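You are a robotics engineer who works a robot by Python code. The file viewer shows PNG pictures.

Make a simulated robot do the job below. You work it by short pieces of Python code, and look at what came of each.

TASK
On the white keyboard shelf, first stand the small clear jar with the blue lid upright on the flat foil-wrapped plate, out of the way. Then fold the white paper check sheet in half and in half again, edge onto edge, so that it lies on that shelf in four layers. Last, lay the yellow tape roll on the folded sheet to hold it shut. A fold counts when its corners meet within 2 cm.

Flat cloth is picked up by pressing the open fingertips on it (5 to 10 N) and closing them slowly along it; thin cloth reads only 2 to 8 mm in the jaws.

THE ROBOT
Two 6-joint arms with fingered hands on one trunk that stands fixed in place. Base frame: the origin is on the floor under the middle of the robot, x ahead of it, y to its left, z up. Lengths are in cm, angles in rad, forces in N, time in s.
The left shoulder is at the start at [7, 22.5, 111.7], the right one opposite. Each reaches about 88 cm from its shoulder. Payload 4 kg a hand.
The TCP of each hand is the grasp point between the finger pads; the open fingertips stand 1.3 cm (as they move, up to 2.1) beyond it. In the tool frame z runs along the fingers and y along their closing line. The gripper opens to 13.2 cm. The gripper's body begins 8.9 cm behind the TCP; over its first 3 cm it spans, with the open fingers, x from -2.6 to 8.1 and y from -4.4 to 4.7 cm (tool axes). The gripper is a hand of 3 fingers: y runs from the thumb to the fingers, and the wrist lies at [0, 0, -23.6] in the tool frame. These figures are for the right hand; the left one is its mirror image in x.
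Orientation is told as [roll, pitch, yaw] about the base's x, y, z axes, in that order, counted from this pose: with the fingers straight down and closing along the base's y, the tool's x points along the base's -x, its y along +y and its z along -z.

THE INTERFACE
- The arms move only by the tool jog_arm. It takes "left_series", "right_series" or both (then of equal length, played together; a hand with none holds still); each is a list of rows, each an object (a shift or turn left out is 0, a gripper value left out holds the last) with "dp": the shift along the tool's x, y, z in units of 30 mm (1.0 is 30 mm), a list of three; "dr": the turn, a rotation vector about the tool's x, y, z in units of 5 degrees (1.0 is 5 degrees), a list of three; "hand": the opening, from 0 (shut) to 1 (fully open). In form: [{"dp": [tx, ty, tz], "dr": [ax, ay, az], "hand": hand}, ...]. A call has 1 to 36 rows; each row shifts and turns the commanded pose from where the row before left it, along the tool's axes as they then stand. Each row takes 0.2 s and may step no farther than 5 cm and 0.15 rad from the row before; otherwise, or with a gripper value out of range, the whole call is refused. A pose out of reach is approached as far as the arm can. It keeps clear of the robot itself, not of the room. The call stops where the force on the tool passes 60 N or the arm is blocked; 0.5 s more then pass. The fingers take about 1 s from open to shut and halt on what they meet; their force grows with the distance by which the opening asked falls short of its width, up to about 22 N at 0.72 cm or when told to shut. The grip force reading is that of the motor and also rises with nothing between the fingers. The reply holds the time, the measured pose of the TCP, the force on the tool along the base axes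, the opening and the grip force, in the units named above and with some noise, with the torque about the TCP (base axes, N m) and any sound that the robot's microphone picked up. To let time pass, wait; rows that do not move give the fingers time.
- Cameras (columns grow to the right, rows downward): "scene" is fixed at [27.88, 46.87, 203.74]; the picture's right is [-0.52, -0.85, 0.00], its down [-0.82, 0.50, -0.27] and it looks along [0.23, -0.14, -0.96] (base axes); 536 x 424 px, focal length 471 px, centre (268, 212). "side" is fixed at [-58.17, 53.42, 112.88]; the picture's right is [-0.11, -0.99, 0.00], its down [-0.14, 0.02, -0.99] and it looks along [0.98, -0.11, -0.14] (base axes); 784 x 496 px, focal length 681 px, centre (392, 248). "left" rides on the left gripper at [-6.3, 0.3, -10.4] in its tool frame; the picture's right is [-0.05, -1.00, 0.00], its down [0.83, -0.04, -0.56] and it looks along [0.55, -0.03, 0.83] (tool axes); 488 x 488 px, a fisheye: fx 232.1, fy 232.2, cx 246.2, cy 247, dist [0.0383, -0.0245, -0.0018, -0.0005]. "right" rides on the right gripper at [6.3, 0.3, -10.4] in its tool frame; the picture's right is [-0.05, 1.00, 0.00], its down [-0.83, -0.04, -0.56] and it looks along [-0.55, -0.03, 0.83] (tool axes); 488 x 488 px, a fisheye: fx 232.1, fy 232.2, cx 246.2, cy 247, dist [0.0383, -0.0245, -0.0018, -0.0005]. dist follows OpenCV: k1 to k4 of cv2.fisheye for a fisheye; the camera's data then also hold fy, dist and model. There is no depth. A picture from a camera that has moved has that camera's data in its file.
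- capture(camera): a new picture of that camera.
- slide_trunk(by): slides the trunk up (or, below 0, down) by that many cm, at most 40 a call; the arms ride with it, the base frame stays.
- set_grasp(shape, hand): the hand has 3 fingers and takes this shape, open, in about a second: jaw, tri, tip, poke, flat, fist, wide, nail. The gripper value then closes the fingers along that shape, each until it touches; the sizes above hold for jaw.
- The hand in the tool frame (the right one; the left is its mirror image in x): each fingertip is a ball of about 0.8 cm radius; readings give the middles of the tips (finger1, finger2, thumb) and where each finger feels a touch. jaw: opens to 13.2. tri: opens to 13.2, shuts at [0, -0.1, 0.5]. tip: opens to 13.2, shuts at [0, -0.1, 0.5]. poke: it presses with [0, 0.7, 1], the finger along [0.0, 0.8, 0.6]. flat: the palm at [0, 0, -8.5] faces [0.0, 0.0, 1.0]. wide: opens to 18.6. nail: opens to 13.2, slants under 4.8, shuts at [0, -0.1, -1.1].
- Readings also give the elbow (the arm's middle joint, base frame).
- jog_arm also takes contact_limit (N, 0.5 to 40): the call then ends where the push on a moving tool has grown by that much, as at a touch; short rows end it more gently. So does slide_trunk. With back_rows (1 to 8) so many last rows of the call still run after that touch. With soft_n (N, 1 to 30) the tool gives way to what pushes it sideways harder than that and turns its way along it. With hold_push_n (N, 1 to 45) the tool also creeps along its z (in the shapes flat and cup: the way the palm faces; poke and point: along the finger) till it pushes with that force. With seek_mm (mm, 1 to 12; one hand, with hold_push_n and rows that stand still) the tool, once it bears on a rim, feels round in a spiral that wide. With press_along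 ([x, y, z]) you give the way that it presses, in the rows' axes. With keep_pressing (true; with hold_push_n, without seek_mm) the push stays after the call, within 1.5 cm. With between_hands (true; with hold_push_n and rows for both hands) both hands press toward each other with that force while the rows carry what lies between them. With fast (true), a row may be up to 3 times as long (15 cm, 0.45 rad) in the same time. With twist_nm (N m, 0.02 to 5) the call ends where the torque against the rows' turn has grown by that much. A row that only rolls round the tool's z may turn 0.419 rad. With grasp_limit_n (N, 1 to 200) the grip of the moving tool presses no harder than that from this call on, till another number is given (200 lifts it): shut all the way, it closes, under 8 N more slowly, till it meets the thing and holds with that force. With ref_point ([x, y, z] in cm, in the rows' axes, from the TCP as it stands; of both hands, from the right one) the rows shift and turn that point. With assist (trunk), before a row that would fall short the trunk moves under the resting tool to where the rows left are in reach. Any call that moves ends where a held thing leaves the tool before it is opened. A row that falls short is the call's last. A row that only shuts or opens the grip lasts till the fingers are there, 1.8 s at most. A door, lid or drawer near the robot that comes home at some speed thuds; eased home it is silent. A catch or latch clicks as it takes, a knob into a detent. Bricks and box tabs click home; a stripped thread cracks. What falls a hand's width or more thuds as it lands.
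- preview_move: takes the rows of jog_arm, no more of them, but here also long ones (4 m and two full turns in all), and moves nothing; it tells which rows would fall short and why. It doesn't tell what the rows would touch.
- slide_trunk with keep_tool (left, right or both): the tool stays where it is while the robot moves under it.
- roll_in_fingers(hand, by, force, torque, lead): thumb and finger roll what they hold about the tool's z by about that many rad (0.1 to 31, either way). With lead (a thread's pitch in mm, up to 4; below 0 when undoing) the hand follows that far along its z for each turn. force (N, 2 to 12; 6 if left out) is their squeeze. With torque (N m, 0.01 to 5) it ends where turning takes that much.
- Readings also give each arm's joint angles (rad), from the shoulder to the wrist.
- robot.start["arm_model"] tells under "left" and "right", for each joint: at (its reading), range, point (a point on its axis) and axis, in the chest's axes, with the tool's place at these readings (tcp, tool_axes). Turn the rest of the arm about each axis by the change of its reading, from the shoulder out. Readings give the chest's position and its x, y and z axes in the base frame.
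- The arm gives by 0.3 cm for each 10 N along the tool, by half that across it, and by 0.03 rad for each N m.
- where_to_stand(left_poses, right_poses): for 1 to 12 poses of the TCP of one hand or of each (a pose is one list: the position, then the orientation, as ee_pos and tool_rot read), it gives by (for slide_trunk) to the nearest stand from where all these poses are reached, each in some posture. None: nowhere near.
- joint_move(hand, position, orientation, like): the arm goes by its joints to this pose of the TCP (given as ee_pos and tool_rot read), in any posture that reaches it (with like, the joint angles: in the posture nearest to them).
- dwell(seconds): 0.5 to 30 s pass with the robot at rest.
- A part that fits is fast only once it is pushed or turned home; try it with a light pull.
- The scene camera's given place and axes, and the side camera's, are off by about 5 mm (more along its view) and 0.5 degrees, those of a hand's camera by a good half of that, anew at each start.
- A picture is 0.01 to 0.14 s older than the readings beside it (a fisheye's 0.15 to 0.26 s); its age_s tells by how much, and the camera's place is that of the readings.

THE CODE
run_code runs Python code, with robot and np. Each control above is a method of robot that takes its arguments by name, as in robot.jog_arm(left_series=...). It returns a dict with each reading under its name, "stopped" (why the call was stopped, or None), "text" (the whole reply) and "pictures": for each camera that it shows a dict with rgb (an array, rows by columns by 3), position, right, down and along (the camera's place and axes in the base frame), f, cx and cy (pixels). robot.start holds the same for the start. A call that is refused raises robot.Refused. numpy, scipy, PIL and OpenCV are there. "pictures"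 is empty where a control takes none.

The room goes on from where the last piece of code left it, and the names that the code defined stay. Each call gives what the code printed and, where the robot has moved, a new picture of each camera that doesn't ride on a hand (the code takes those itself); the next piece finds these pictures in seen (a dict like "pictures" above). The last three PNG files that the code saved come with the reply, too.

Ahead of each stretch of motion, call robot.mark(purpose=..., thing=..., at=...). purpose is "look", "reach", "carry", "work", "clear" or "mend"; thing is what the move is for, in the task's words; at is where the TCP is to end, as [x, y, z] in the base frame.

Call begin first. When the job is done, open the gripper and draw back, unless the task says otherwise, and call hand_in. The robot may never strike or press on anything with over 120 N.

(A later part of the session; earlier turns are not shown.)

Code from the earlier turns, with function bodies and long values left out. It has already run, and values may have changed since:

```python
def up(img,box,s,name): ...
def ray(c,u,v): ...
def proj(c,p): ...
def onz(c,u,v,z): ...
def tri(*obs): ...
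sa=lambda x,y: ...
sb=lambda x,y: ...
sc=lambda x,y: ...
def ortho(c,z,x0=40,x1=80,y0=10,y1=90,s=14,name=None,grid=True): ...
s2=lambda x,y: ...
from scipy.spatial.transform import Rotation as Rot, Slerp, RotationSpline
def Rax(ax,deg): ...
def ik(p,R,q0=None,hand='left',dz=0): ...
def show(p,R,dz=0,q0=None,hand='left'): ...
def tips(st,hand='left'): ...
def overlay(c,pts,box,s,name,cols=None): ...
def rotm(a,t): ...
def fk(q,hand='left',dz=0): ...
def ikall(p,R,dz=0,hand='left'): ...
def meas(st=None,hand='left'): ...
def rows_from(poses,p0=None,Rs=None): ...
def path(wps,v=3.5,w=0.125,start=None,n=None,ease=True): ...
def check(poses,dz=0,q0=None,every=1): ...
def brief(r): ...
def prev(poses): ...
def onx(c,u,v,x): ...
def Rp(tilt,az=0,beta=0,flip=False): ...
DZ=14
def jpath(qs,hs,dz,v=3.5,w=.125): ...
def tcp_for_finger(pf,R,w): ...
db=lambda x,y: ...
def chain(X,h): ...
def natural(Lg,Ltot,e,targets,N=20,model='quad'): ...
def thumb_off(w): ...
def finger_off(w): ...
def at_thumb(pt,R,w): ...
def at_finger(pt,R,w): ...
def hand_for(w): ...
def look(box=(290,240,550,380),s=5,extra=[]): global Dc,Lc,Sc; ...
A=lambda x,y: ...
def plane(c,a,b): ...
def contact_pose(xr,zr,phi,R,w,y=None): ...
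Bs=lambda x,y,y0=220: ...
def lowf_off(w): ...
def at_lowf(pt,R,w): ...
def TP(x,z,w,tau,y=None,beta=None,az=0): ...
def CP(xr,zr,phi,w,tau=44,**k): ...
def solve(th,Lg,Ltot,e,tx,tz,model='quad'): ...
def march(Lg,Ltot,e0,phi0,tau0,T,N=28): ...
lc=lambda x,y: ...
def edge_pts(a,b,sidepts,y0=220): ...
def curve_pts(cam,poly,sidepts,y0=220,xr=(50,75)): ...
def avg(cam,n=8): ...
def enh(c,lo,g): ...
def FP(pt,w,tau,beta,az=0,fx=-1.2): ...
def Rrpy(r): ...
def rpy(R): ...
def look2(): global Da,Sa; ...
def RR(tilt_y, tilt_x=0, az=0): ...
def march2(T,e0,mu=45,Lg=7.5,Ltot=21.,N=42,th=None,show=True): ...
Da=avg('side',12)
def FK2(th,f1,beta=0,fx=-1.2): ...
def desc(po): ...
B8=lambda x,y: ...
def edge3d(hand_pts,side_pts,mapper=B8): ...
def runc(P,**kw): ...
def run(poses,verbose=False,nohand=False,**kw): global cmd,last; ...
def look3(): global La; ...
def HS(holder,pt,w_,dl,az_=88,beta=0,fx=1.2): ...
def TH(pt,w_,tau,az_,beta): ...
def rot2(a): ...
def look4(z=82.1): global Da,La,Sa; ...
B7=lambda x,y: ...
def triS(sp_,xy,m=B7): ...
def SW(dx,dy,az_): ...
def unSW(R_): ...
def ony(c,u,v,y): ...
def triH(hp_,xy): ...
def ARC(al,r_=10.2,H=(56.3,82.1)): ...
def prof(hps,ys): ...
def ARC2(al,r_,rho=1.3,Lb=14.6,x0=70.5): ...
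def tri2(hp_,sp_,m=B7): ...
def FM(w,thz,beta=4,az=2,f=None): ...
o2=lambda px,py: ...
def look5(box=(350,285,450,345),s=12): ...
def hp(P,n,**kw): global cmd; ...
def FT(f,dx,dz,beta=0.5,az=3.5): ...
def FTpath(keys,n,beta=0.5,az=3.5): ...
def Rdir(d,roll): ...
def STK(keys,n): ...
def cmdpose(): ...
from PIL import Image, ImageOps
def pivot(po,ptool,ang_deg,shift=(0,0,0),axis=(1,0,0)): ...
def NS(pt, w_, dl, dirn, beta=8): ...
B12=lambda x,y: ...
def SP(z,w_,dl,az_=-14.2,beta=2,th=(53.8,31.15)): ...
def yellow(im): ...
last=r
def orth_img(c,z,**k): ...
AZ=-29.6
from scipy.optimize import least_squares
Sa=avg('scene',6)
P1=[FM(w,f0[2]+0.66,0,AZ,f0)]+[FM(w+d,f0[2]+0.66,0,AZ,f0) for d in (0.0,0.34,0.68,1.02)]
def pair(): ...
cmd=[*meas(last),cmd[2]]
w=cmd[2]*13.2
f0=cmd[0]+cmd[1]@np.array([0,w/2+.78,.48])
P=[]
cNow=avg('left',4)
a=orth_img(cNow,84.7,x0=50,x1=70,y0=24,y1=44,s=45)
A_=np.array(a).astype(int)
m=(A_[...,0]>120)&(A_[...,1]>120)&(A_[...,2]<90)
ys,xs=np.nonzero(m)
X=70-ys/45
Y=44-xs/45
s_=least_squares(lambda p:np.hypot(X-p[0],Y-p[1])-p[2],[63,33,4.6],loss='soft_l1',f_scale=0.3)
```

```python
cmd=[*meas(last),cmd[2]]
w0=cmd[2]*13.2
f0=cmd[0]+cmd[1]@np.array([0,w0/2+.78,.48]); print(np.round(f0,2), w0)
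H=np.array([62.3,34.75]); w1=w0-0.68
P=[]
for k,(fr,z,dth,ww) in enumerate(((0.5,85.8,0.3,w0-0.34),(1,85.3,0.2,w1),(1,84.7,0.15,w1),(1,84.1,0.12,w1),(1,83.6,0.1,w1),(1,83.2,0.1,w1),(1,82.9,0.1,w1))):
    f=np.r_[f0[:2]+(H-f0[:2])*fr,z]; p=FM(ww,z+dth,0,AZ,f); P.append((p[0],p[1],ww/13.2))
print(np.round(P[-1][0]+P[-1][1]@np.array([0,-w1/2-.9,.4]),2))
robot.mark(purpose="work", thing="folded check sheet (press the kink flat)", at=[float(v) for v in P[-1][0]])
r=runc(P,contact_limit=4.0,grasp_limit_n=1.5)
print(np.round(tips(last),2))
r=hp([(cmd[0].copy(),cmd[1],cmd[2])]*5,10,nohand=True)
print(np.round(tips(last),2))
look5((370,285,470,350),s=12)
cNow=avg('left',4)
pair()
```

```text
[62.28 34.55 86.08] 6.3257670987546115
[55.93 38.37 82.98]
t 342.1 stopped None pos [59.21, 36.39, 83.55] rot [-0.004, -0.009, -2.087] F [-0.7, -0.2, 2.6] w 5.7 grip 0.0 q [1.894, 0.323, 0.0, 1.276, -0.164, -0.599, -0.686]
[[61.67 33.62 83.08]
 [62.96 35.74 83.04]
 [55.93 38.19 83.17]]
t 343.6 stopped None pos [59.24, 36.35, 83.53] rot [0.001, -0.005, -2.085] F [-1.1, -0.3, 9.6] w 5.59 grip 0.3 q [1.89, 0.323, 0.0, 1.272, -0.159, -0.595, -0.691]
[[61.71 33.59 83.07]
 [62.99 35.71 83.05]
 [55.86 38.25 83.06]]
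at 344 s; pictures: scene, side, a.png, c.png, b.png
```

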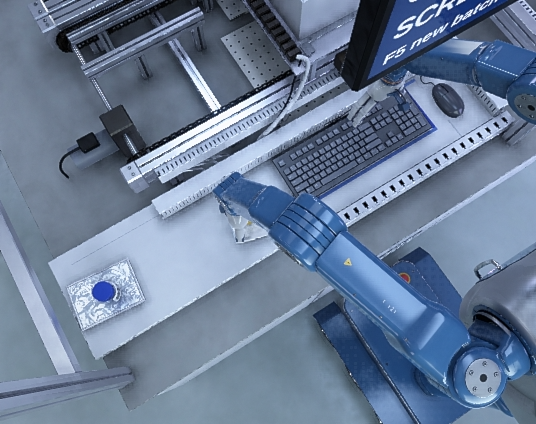

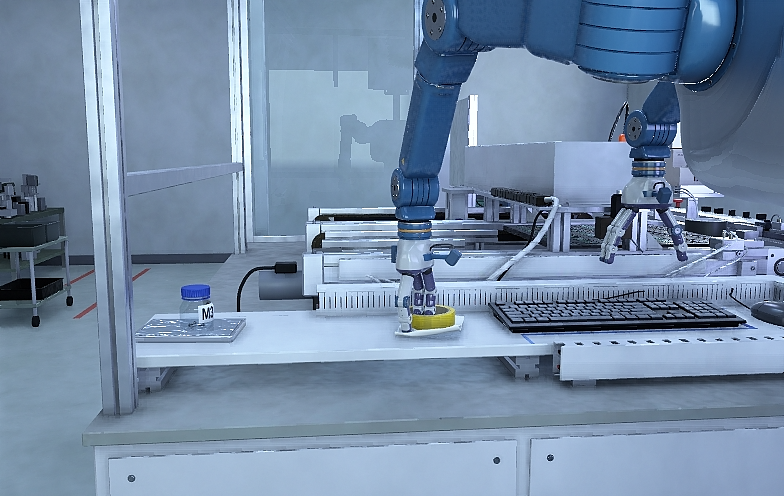

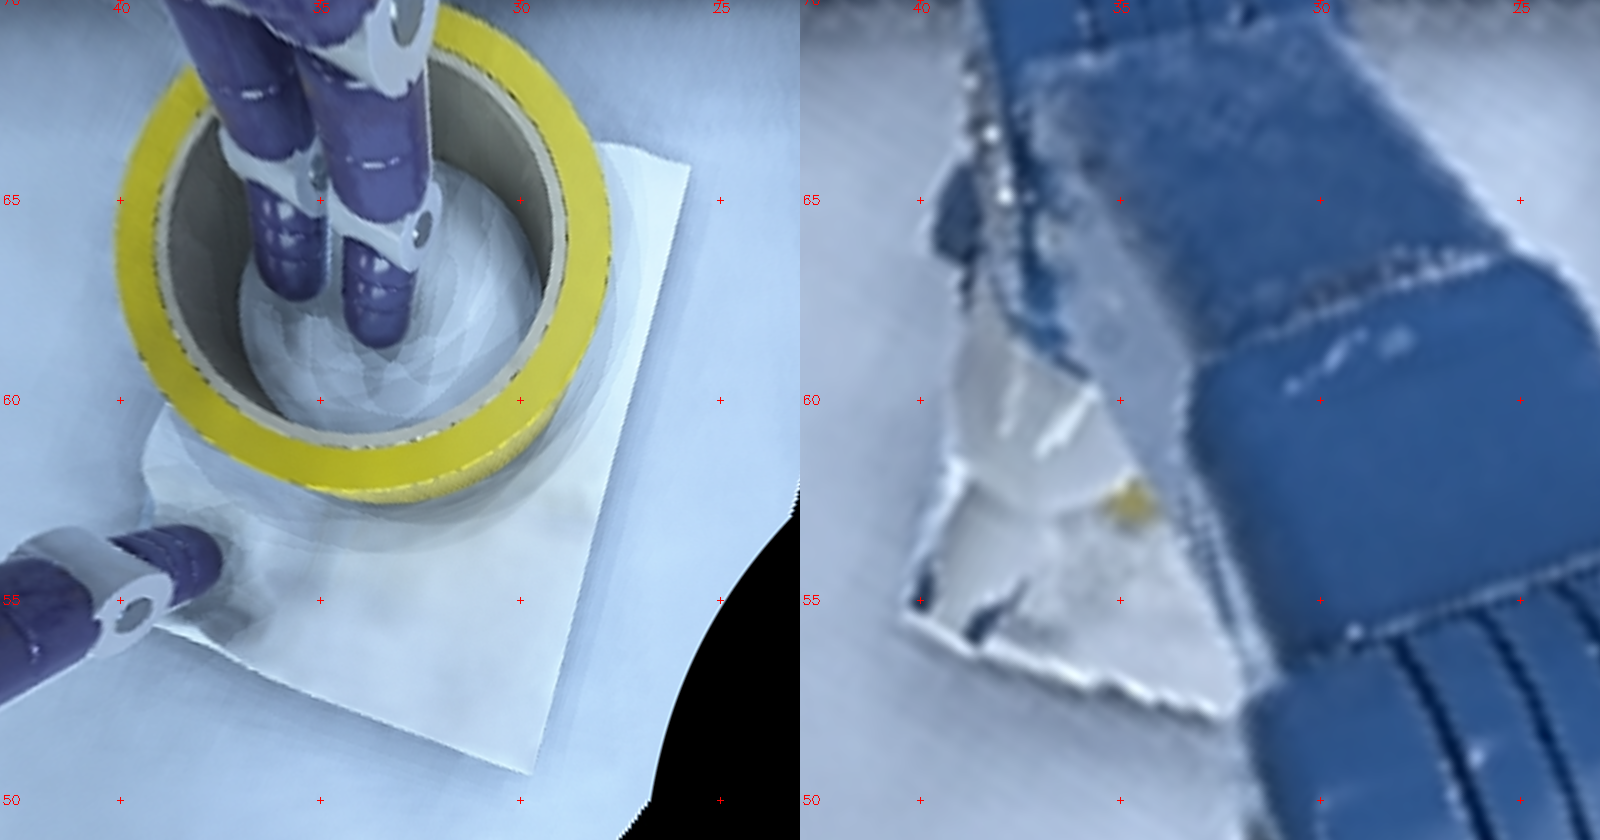

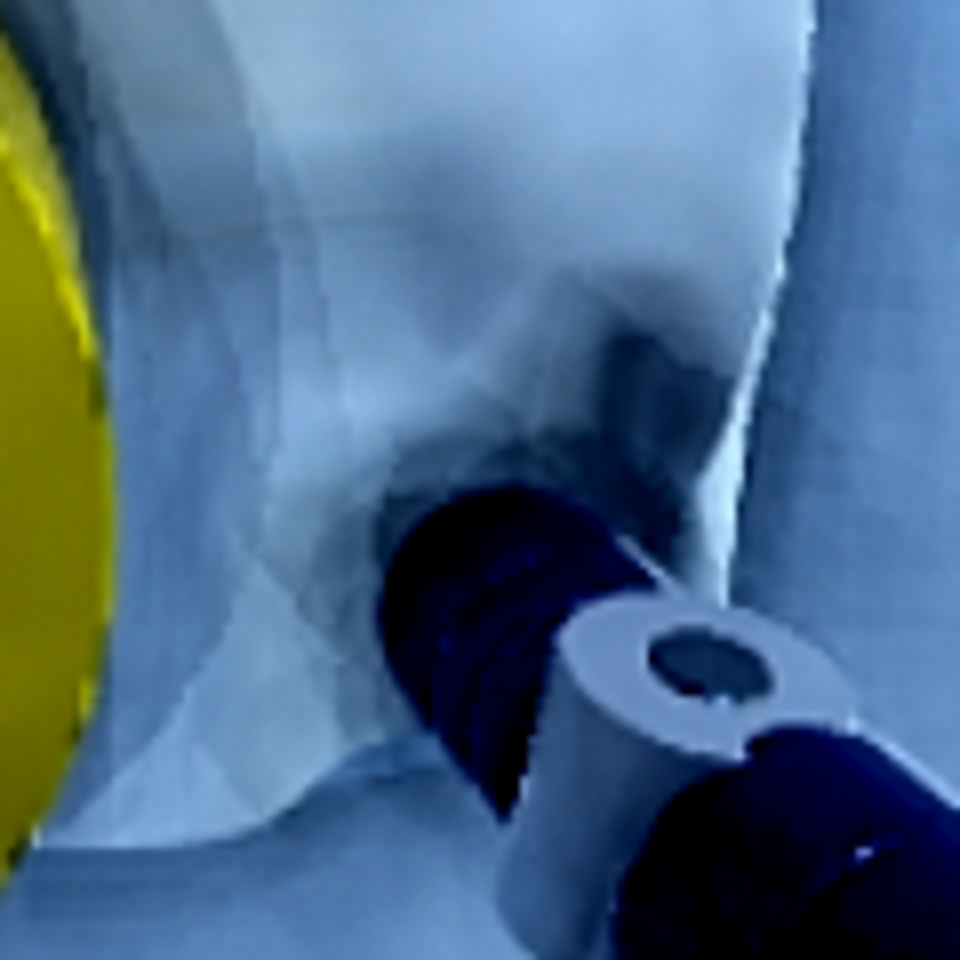

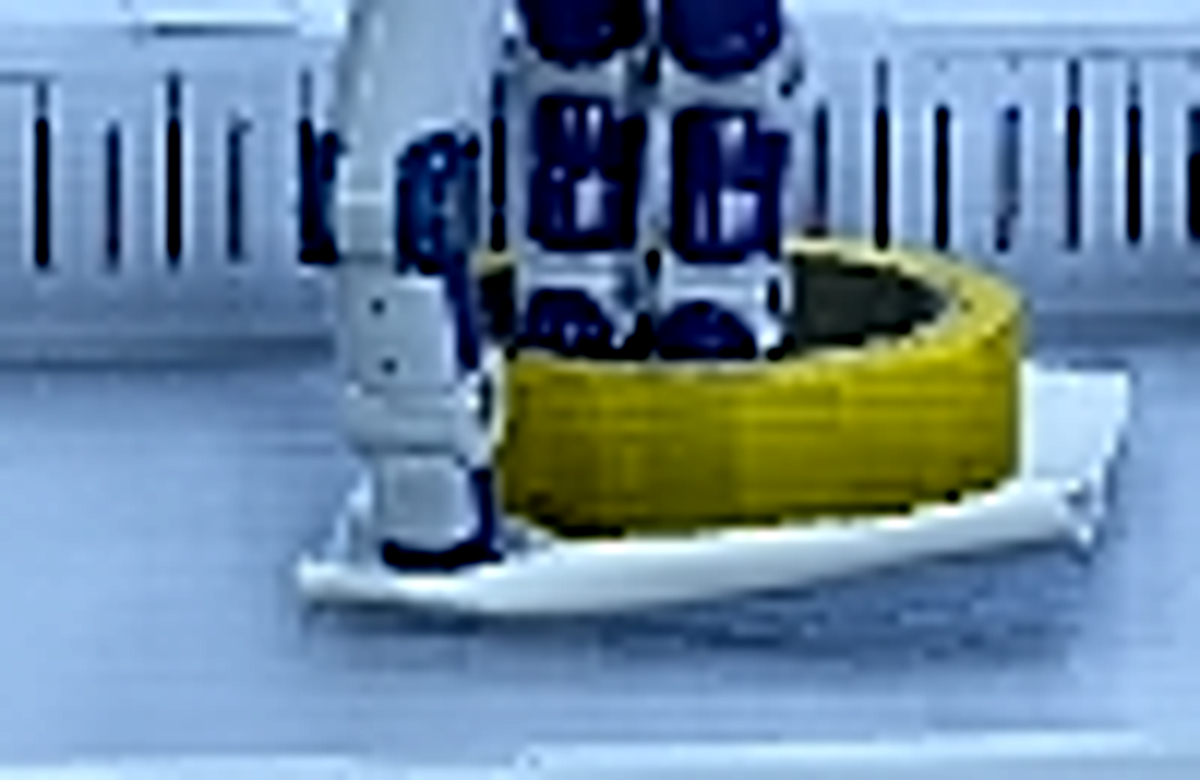

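```python
w0=cmd[2]*13.2
f0=cmd[0]+cmd[1]@np.array([0,w0/2+.78,.48]); print(np.round(f0,2), w0)
P=[]
for dzf,dw in ((0.0,0.35),(0.4,0.7),(1.2,0.7),(2.2,0.7),(3.3,0.7)):
    f=f0+[0,0,dzf]; p=FM(w0+dw,f[2]+0.1,0,AZ,f); P.append((p[0],p[1],(w0+dw)/13.2))
Wm=(np.array([61.5,42.5,90.0]),Rp(0,-13,0),1.0)
from scipy.spatial.transform import Slerp
sl=Slerp([0,1],Rot.from_matrix([P[-1][1],Wm[1]]))
p0,h0=P[-1][0],P[-1][2]
for t,zz in ((0.05,1.2),(0.2,2.2),(0.42,2.8),(0.66,3.1),(0.87,3.2),(1,3.2)):
    p=p0+(Wm[0]-p0)*t; p[2]=p0[2]+zz*(Wm[0][2]-p0[2])/3.2
    P.append((p,sl(t).as_matrix(),h0+(1-h0)*t))
for p in P: print(np.round(p[0],2),round(p[2]*13.2,1),'fingers',np.round(p[0]+p[1]@np.array([0,p[2]*6.6+.8,.5]),1))
check(P,DZ,every=3)
robot.mark(purpose="clear", thing="folded check sheet and tape roll", at=[61.5,42.5,90.0])
r=runc(P,grasp_limit_n=1.5)
look5((370,285,470,350),s=12)
cL=avg('left',6)
ortho(cL,82.2,x0=62,x1=70,y0=32,y1=40,s=130,name='a.png')
Image.open('b.png').copy().save('b.png')
Image.fromarray(np.array(cL['rgb']).astype(np.uint8)).resize((976,976),Image.BICUBIC).save('c.png')
```

```text
[62.3  34.75 83.05] 5.645767098754612
[59.02 36.62 83.53] 6.0 fingers [62.3 34.7 83. ]
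[58.86 36.7  83.93] 6.3 fingers [62.3 34.7 83.4]
[58.86 36.7  84.73] 6.3 fingers [62.3 34.7 84.2]
[58.86 36.7  85.73] 6.3 fingers [62.3 34.7 85.2]
[58.86 36.7  86.83] 6.3 fingers [62.3 34.7 86.3]
[58.99 36.99 88.02] 6.7 fingers [62.6 35.  87.5]
[59.39 37.86 89.01] 7.7 fingers [63.6 35.8 88.5]
[59.97 39.14 89.6 ] 9.2 fingers [65.  37.1 89.1]
[60.6  40.53 89.9 ] 10.9 fingers [66.5 38.5 89.4]
[61.16 41.75 90.  ] 12.3 fingers [67.9 39.9 89.5]
[61.5 42.5 90. ] 13.2 fingers [68.7 40.8 89.5]
0 [59.02 36.62 83.53] q [ 1.91  0.33  1.31 -0.19 -0.57 -0.67] dq 0.04 e 0.00 elb [ 40.  33. 132.] wr [ 59.  37. 107.]
3 [58.86 36.7  85.73] q [ 1.98  0.35  1.36 -0.23 -0.59 -0.65] dq 0.03 e 0.00 elb [ 39.  33. 134.] wr [ 59.  37. 109.]
6 [59.39 37.86 89.01] q [ 2.05  0.38  1.36 -0.27 -0.66 -0.58] dq 0.03 e 0.00 elb [ 38.  34. 136.] wr [ 59.  38. 113.]
9 [61.16 41.75 90.  ] q [ 2.    0.43  1.2  -0.24 -0.76 -0.48] dq 0.06 e 0.00 elb [ 38.  36. 135.] wr [ 61.  42. 114.]
10 [61.5 42.5 90. ] q [ 1.99  0.44  1.17 -0.23 -0.78 -0.46] dq 0.04 e 0.00 elb [ 38.  36. 134.] wr [ 61.  43. 114.]
t 346.3 stopped None pos [61.4, 42.47, 89.37] rot [0.0, -0.008, -1.792] F [0.8, 0.0, -0.8] w 13.0 grip 0.0 q [1.962, 0.429, 0.0, 1.134, -0.206, -0.794, -0.478]
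at 346 s; pictures: scene, side, a.png, b.png, c.png
```

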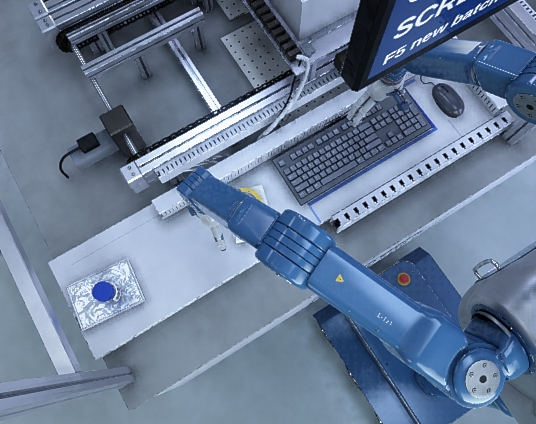

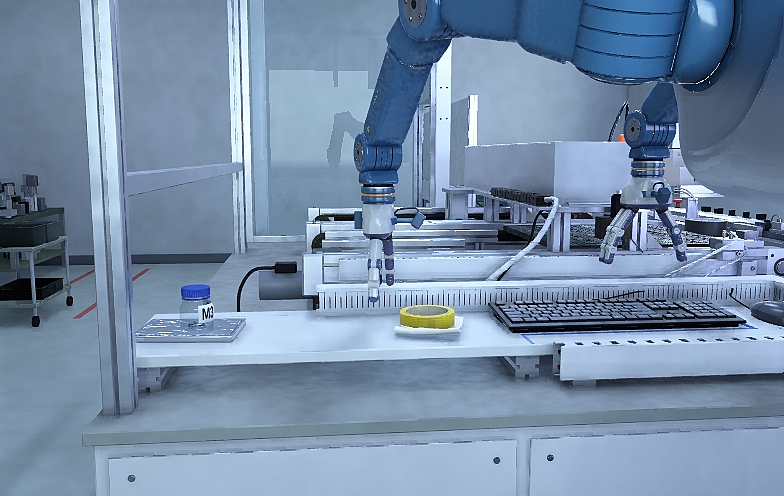

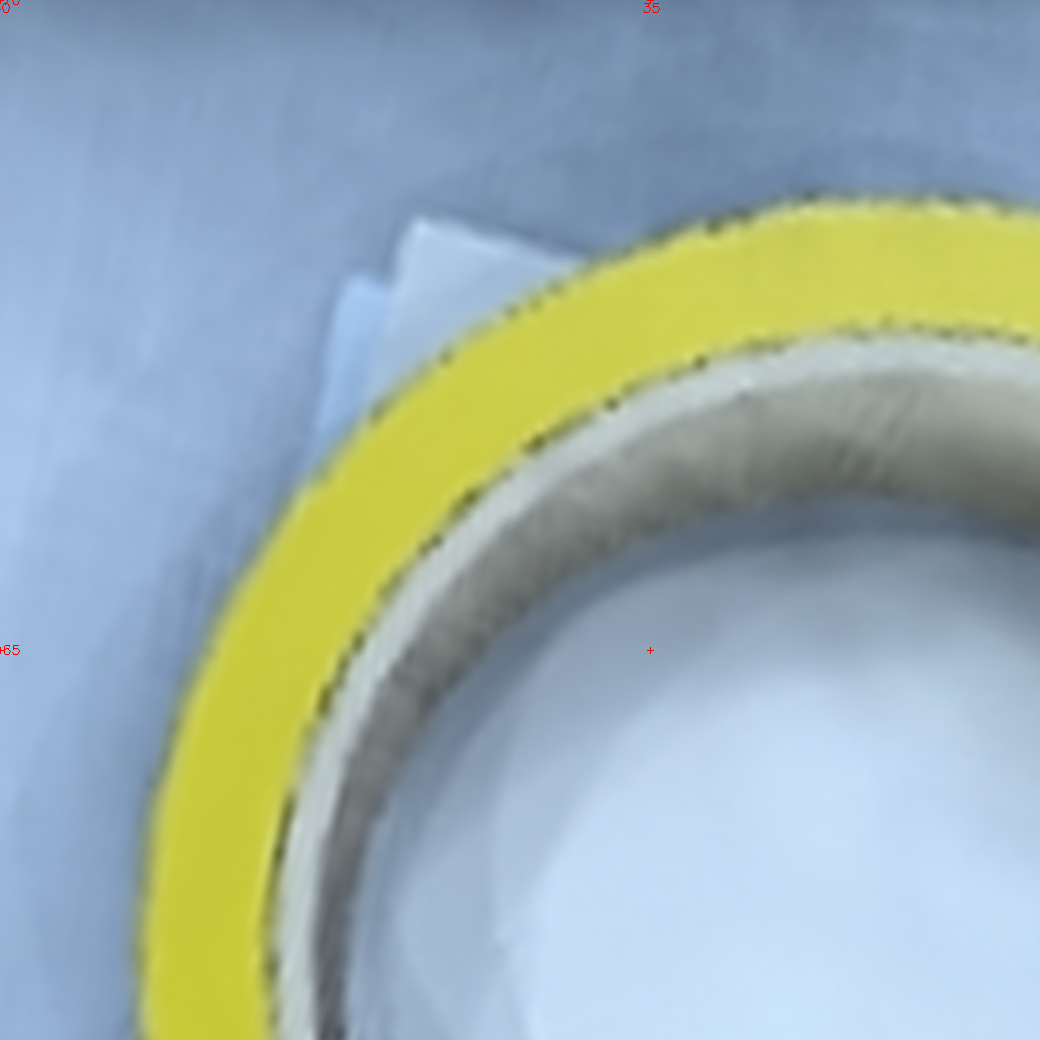

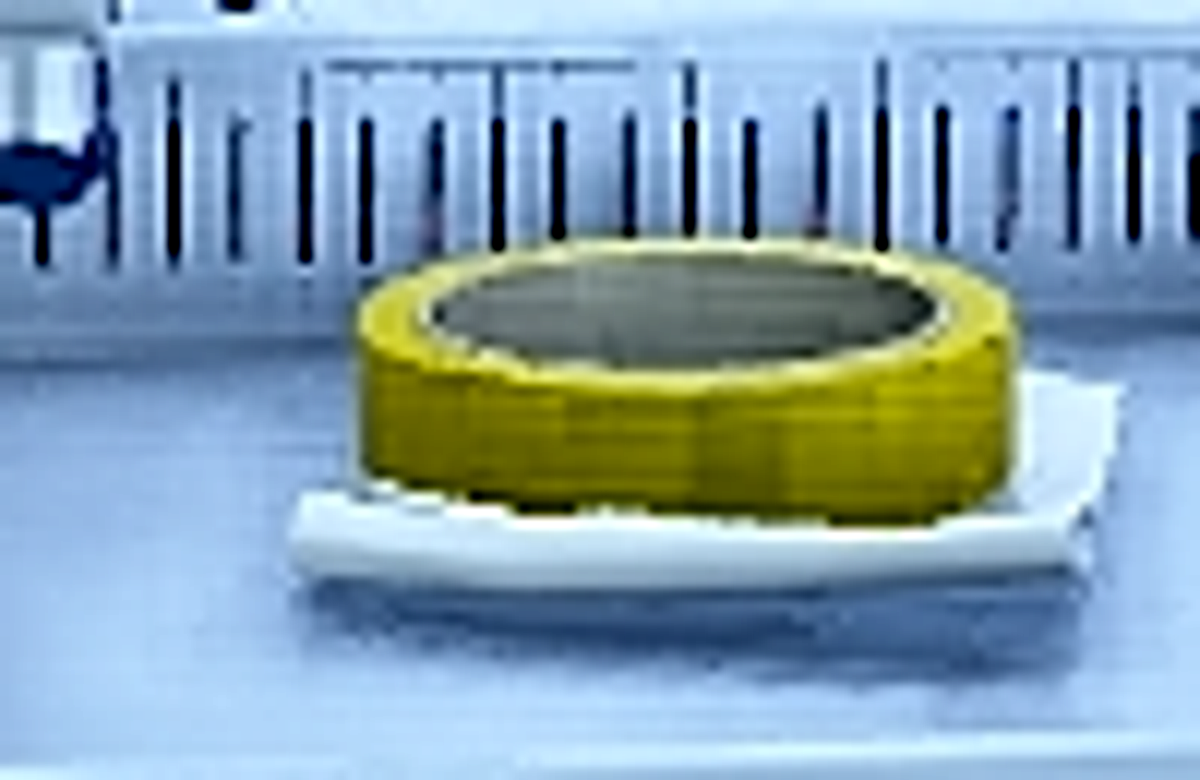

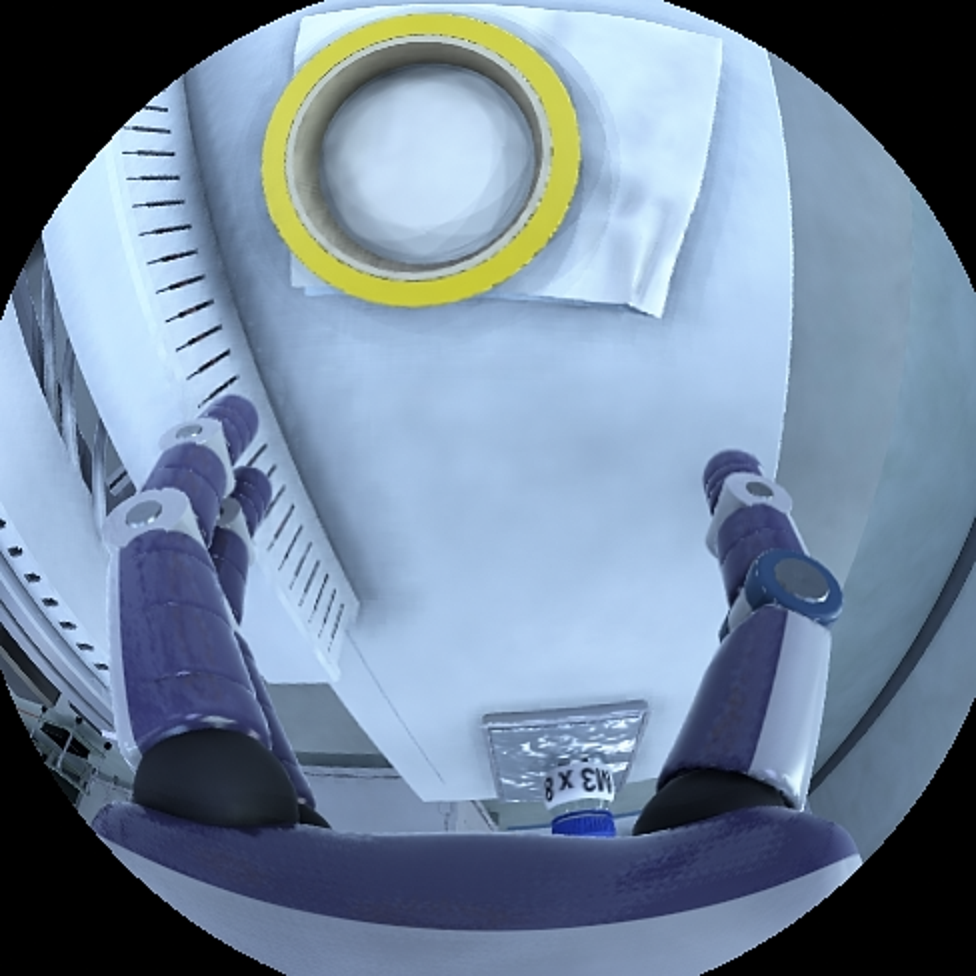

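```python
cmd=[*meas(last),cmd[2]]
p0=cmd[0].copy(); pe=np.array([53.0,54.0,100.0])
sl=Slerp([0,1],Rot.from_matrix([cmd[1],Rp(0,0,0)]))
P=[]
for t in np.linspace(0,1,9)[1:]:
    s=t*t*(3-2*t); p=p0+(pe-p0)*s; p[2]=p0[2]+(pe[2]-p0[2])*(1-(1-s)**1.6)
    P.append((p,sl(s).as_matrix(),1.0))
check(P,DZ,every=2)
print(prev(P))
```

```text
0 [61.04 42.97 90.09] q [ 2.    0.45  1.18 -0.24 -0.78 -0.46] dq 0.04 e 0.00 elb [ 38.  37. 134.] wr [ 61.  43. 114.]
2 [58.74 46.12 94.22] q [ 2.15  0.57  1.28 -0.39 -0.82 -0.37] dq 0.09 e 0.00 elb [ 34.  40. 137.] wr [ 59.  46. 118.]
4 [55.66 50.35 98.31] q [ 2.32  0.72  1.34 -0.59 -0.91 -0.26] dq 0.10 e 0.00 elb [ 30.  44. 139.] wr [ 56.  50. 122.]
6 [53.36 53.5  99.93] q [ 2.42  0.84  1.36 -0.72 -0.98 -0.2 ] dq 0.05 e 0.00 elb [ 27.  46. 139.] wr [ 53.  54. 124.]
7 [ 53.  54. 100.] q [ 2.43  0.85  1.36 -0.74 -0.99 -0.19] dq 0.02 e 0.00 elb [ 26.  47. 139.] wr [ 53.  54. 124.]
every row is in reach
left fingertips at the last pose, as now bent (base frame): [[60.4, 52.7, 99.7], [60.4, 55.1, 99.7], [45.6, 53.9, 99.6]]
None
at 346 s; pictures: scene, side
```

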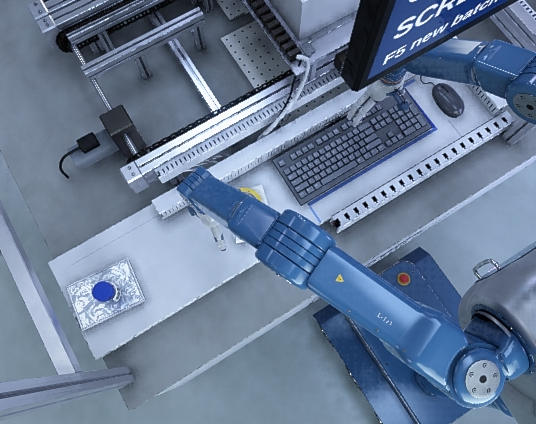

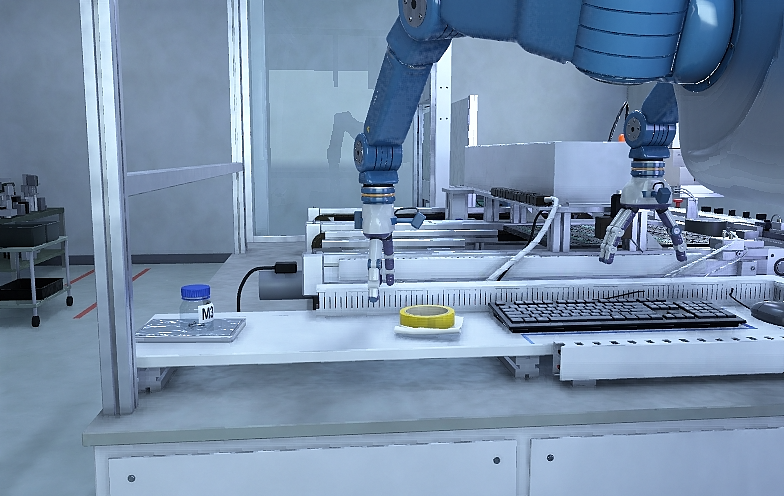

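```python
robot.mark(purpose="clear", thing="folded check sheet and tape roll", at=[53.0,54.0,100.0])
r=runc(P)
Sa=avg('scene',8); Da=avg('side',8)
ortho(Sa,82.3,45,75,15,88,14,'a.png')
ortho(Sa,82.5,48,72,22,44,42,'c.png')
Image.fromarray(np.array(Da['rgb']).astype(np.uint8)).crop((120,260,520,370)).resize((1600,440),Image.BICUBIC).save('b.png')
```

```text
t 348.4 stopped None pos [53.13, 53.88, 100.25] rot [-0.003, 0.004, -1.575] F [0.0, 0.5, -0.4] w 13.12 grip 0.0 q [2.41, 0.833, 0.0, 1.342, -0.712, -0.99, -0.204]
at 348 s; pictures: scene, side, a.png, c.png, b.png
```

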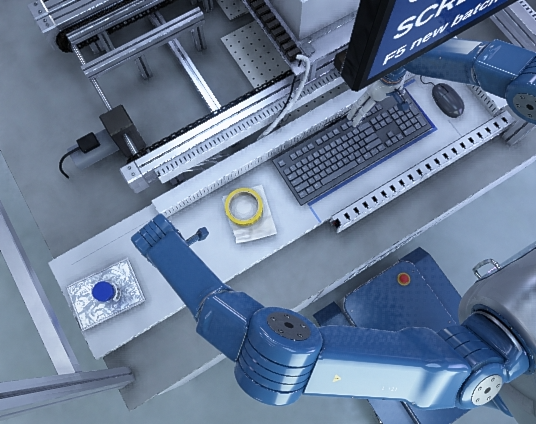

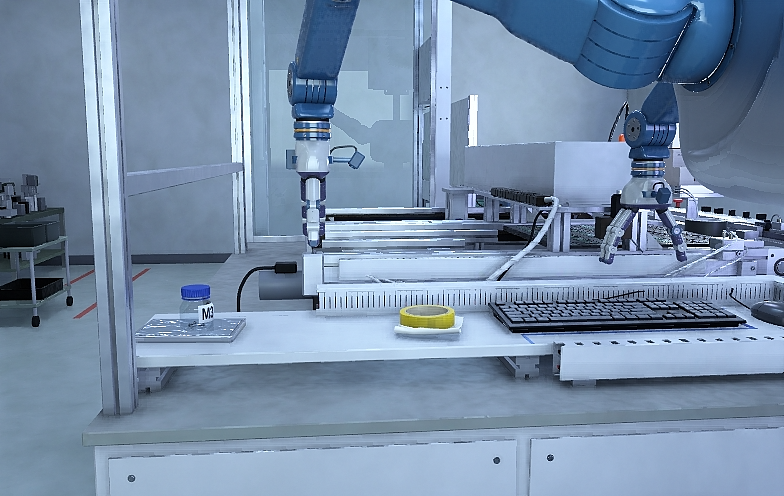

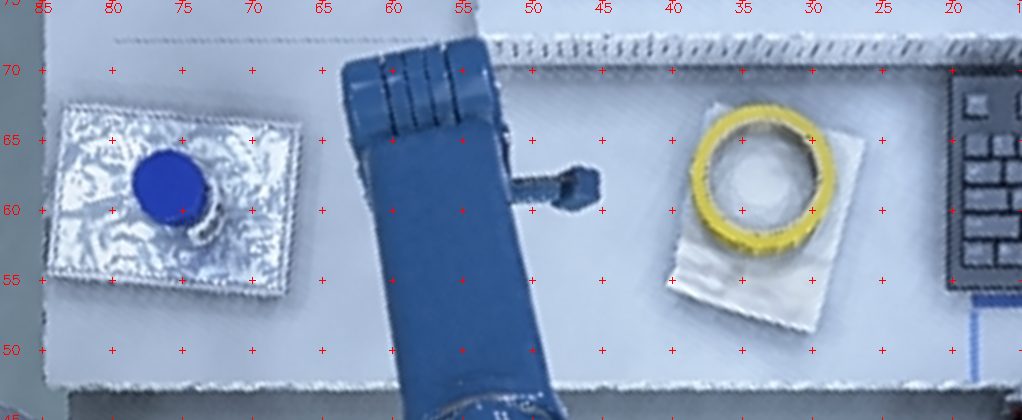

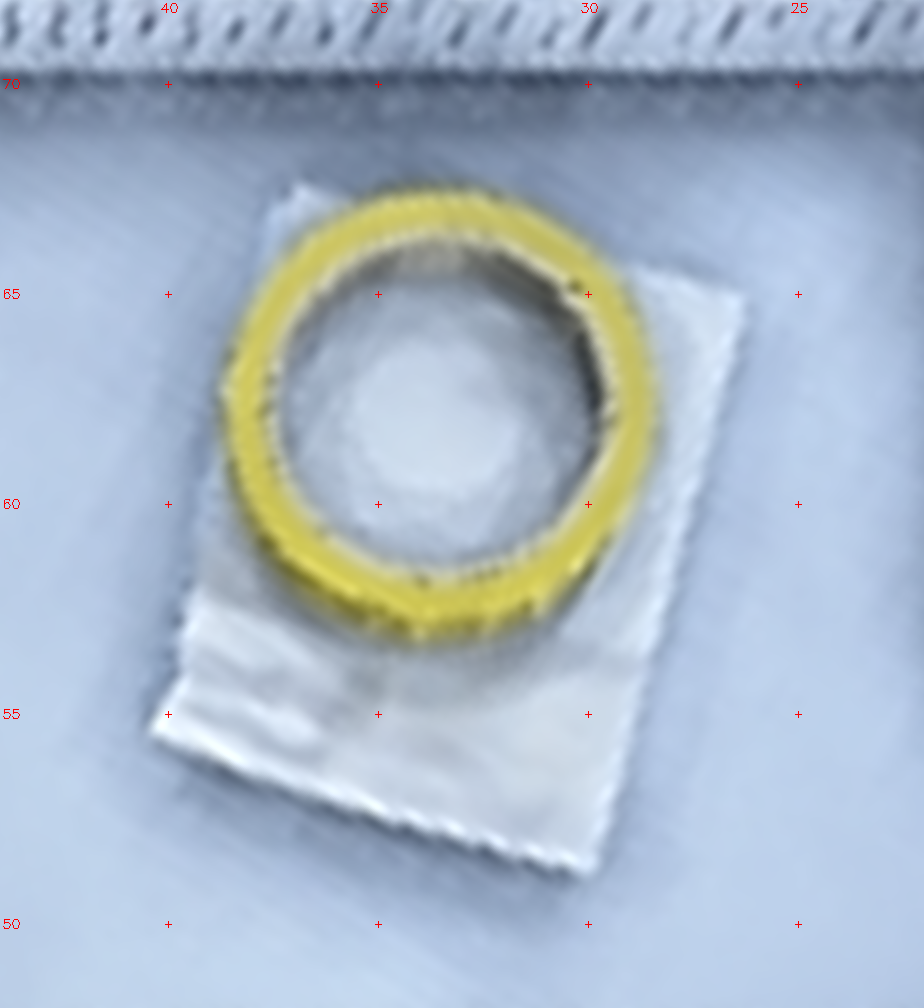

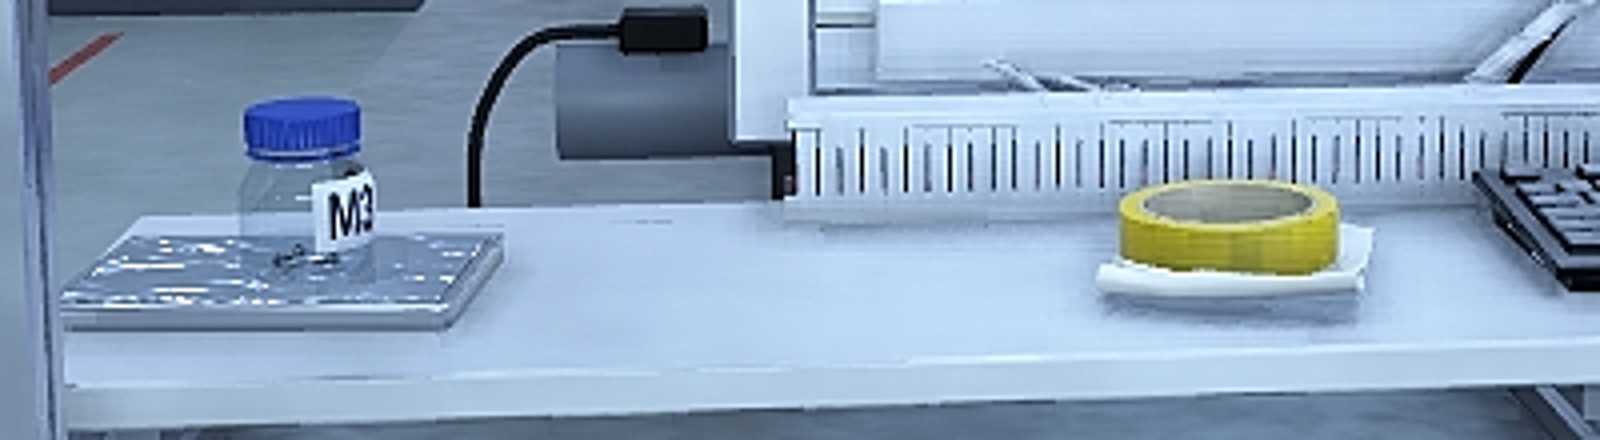

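Request:
hand_in()

```text
Handed in.
```

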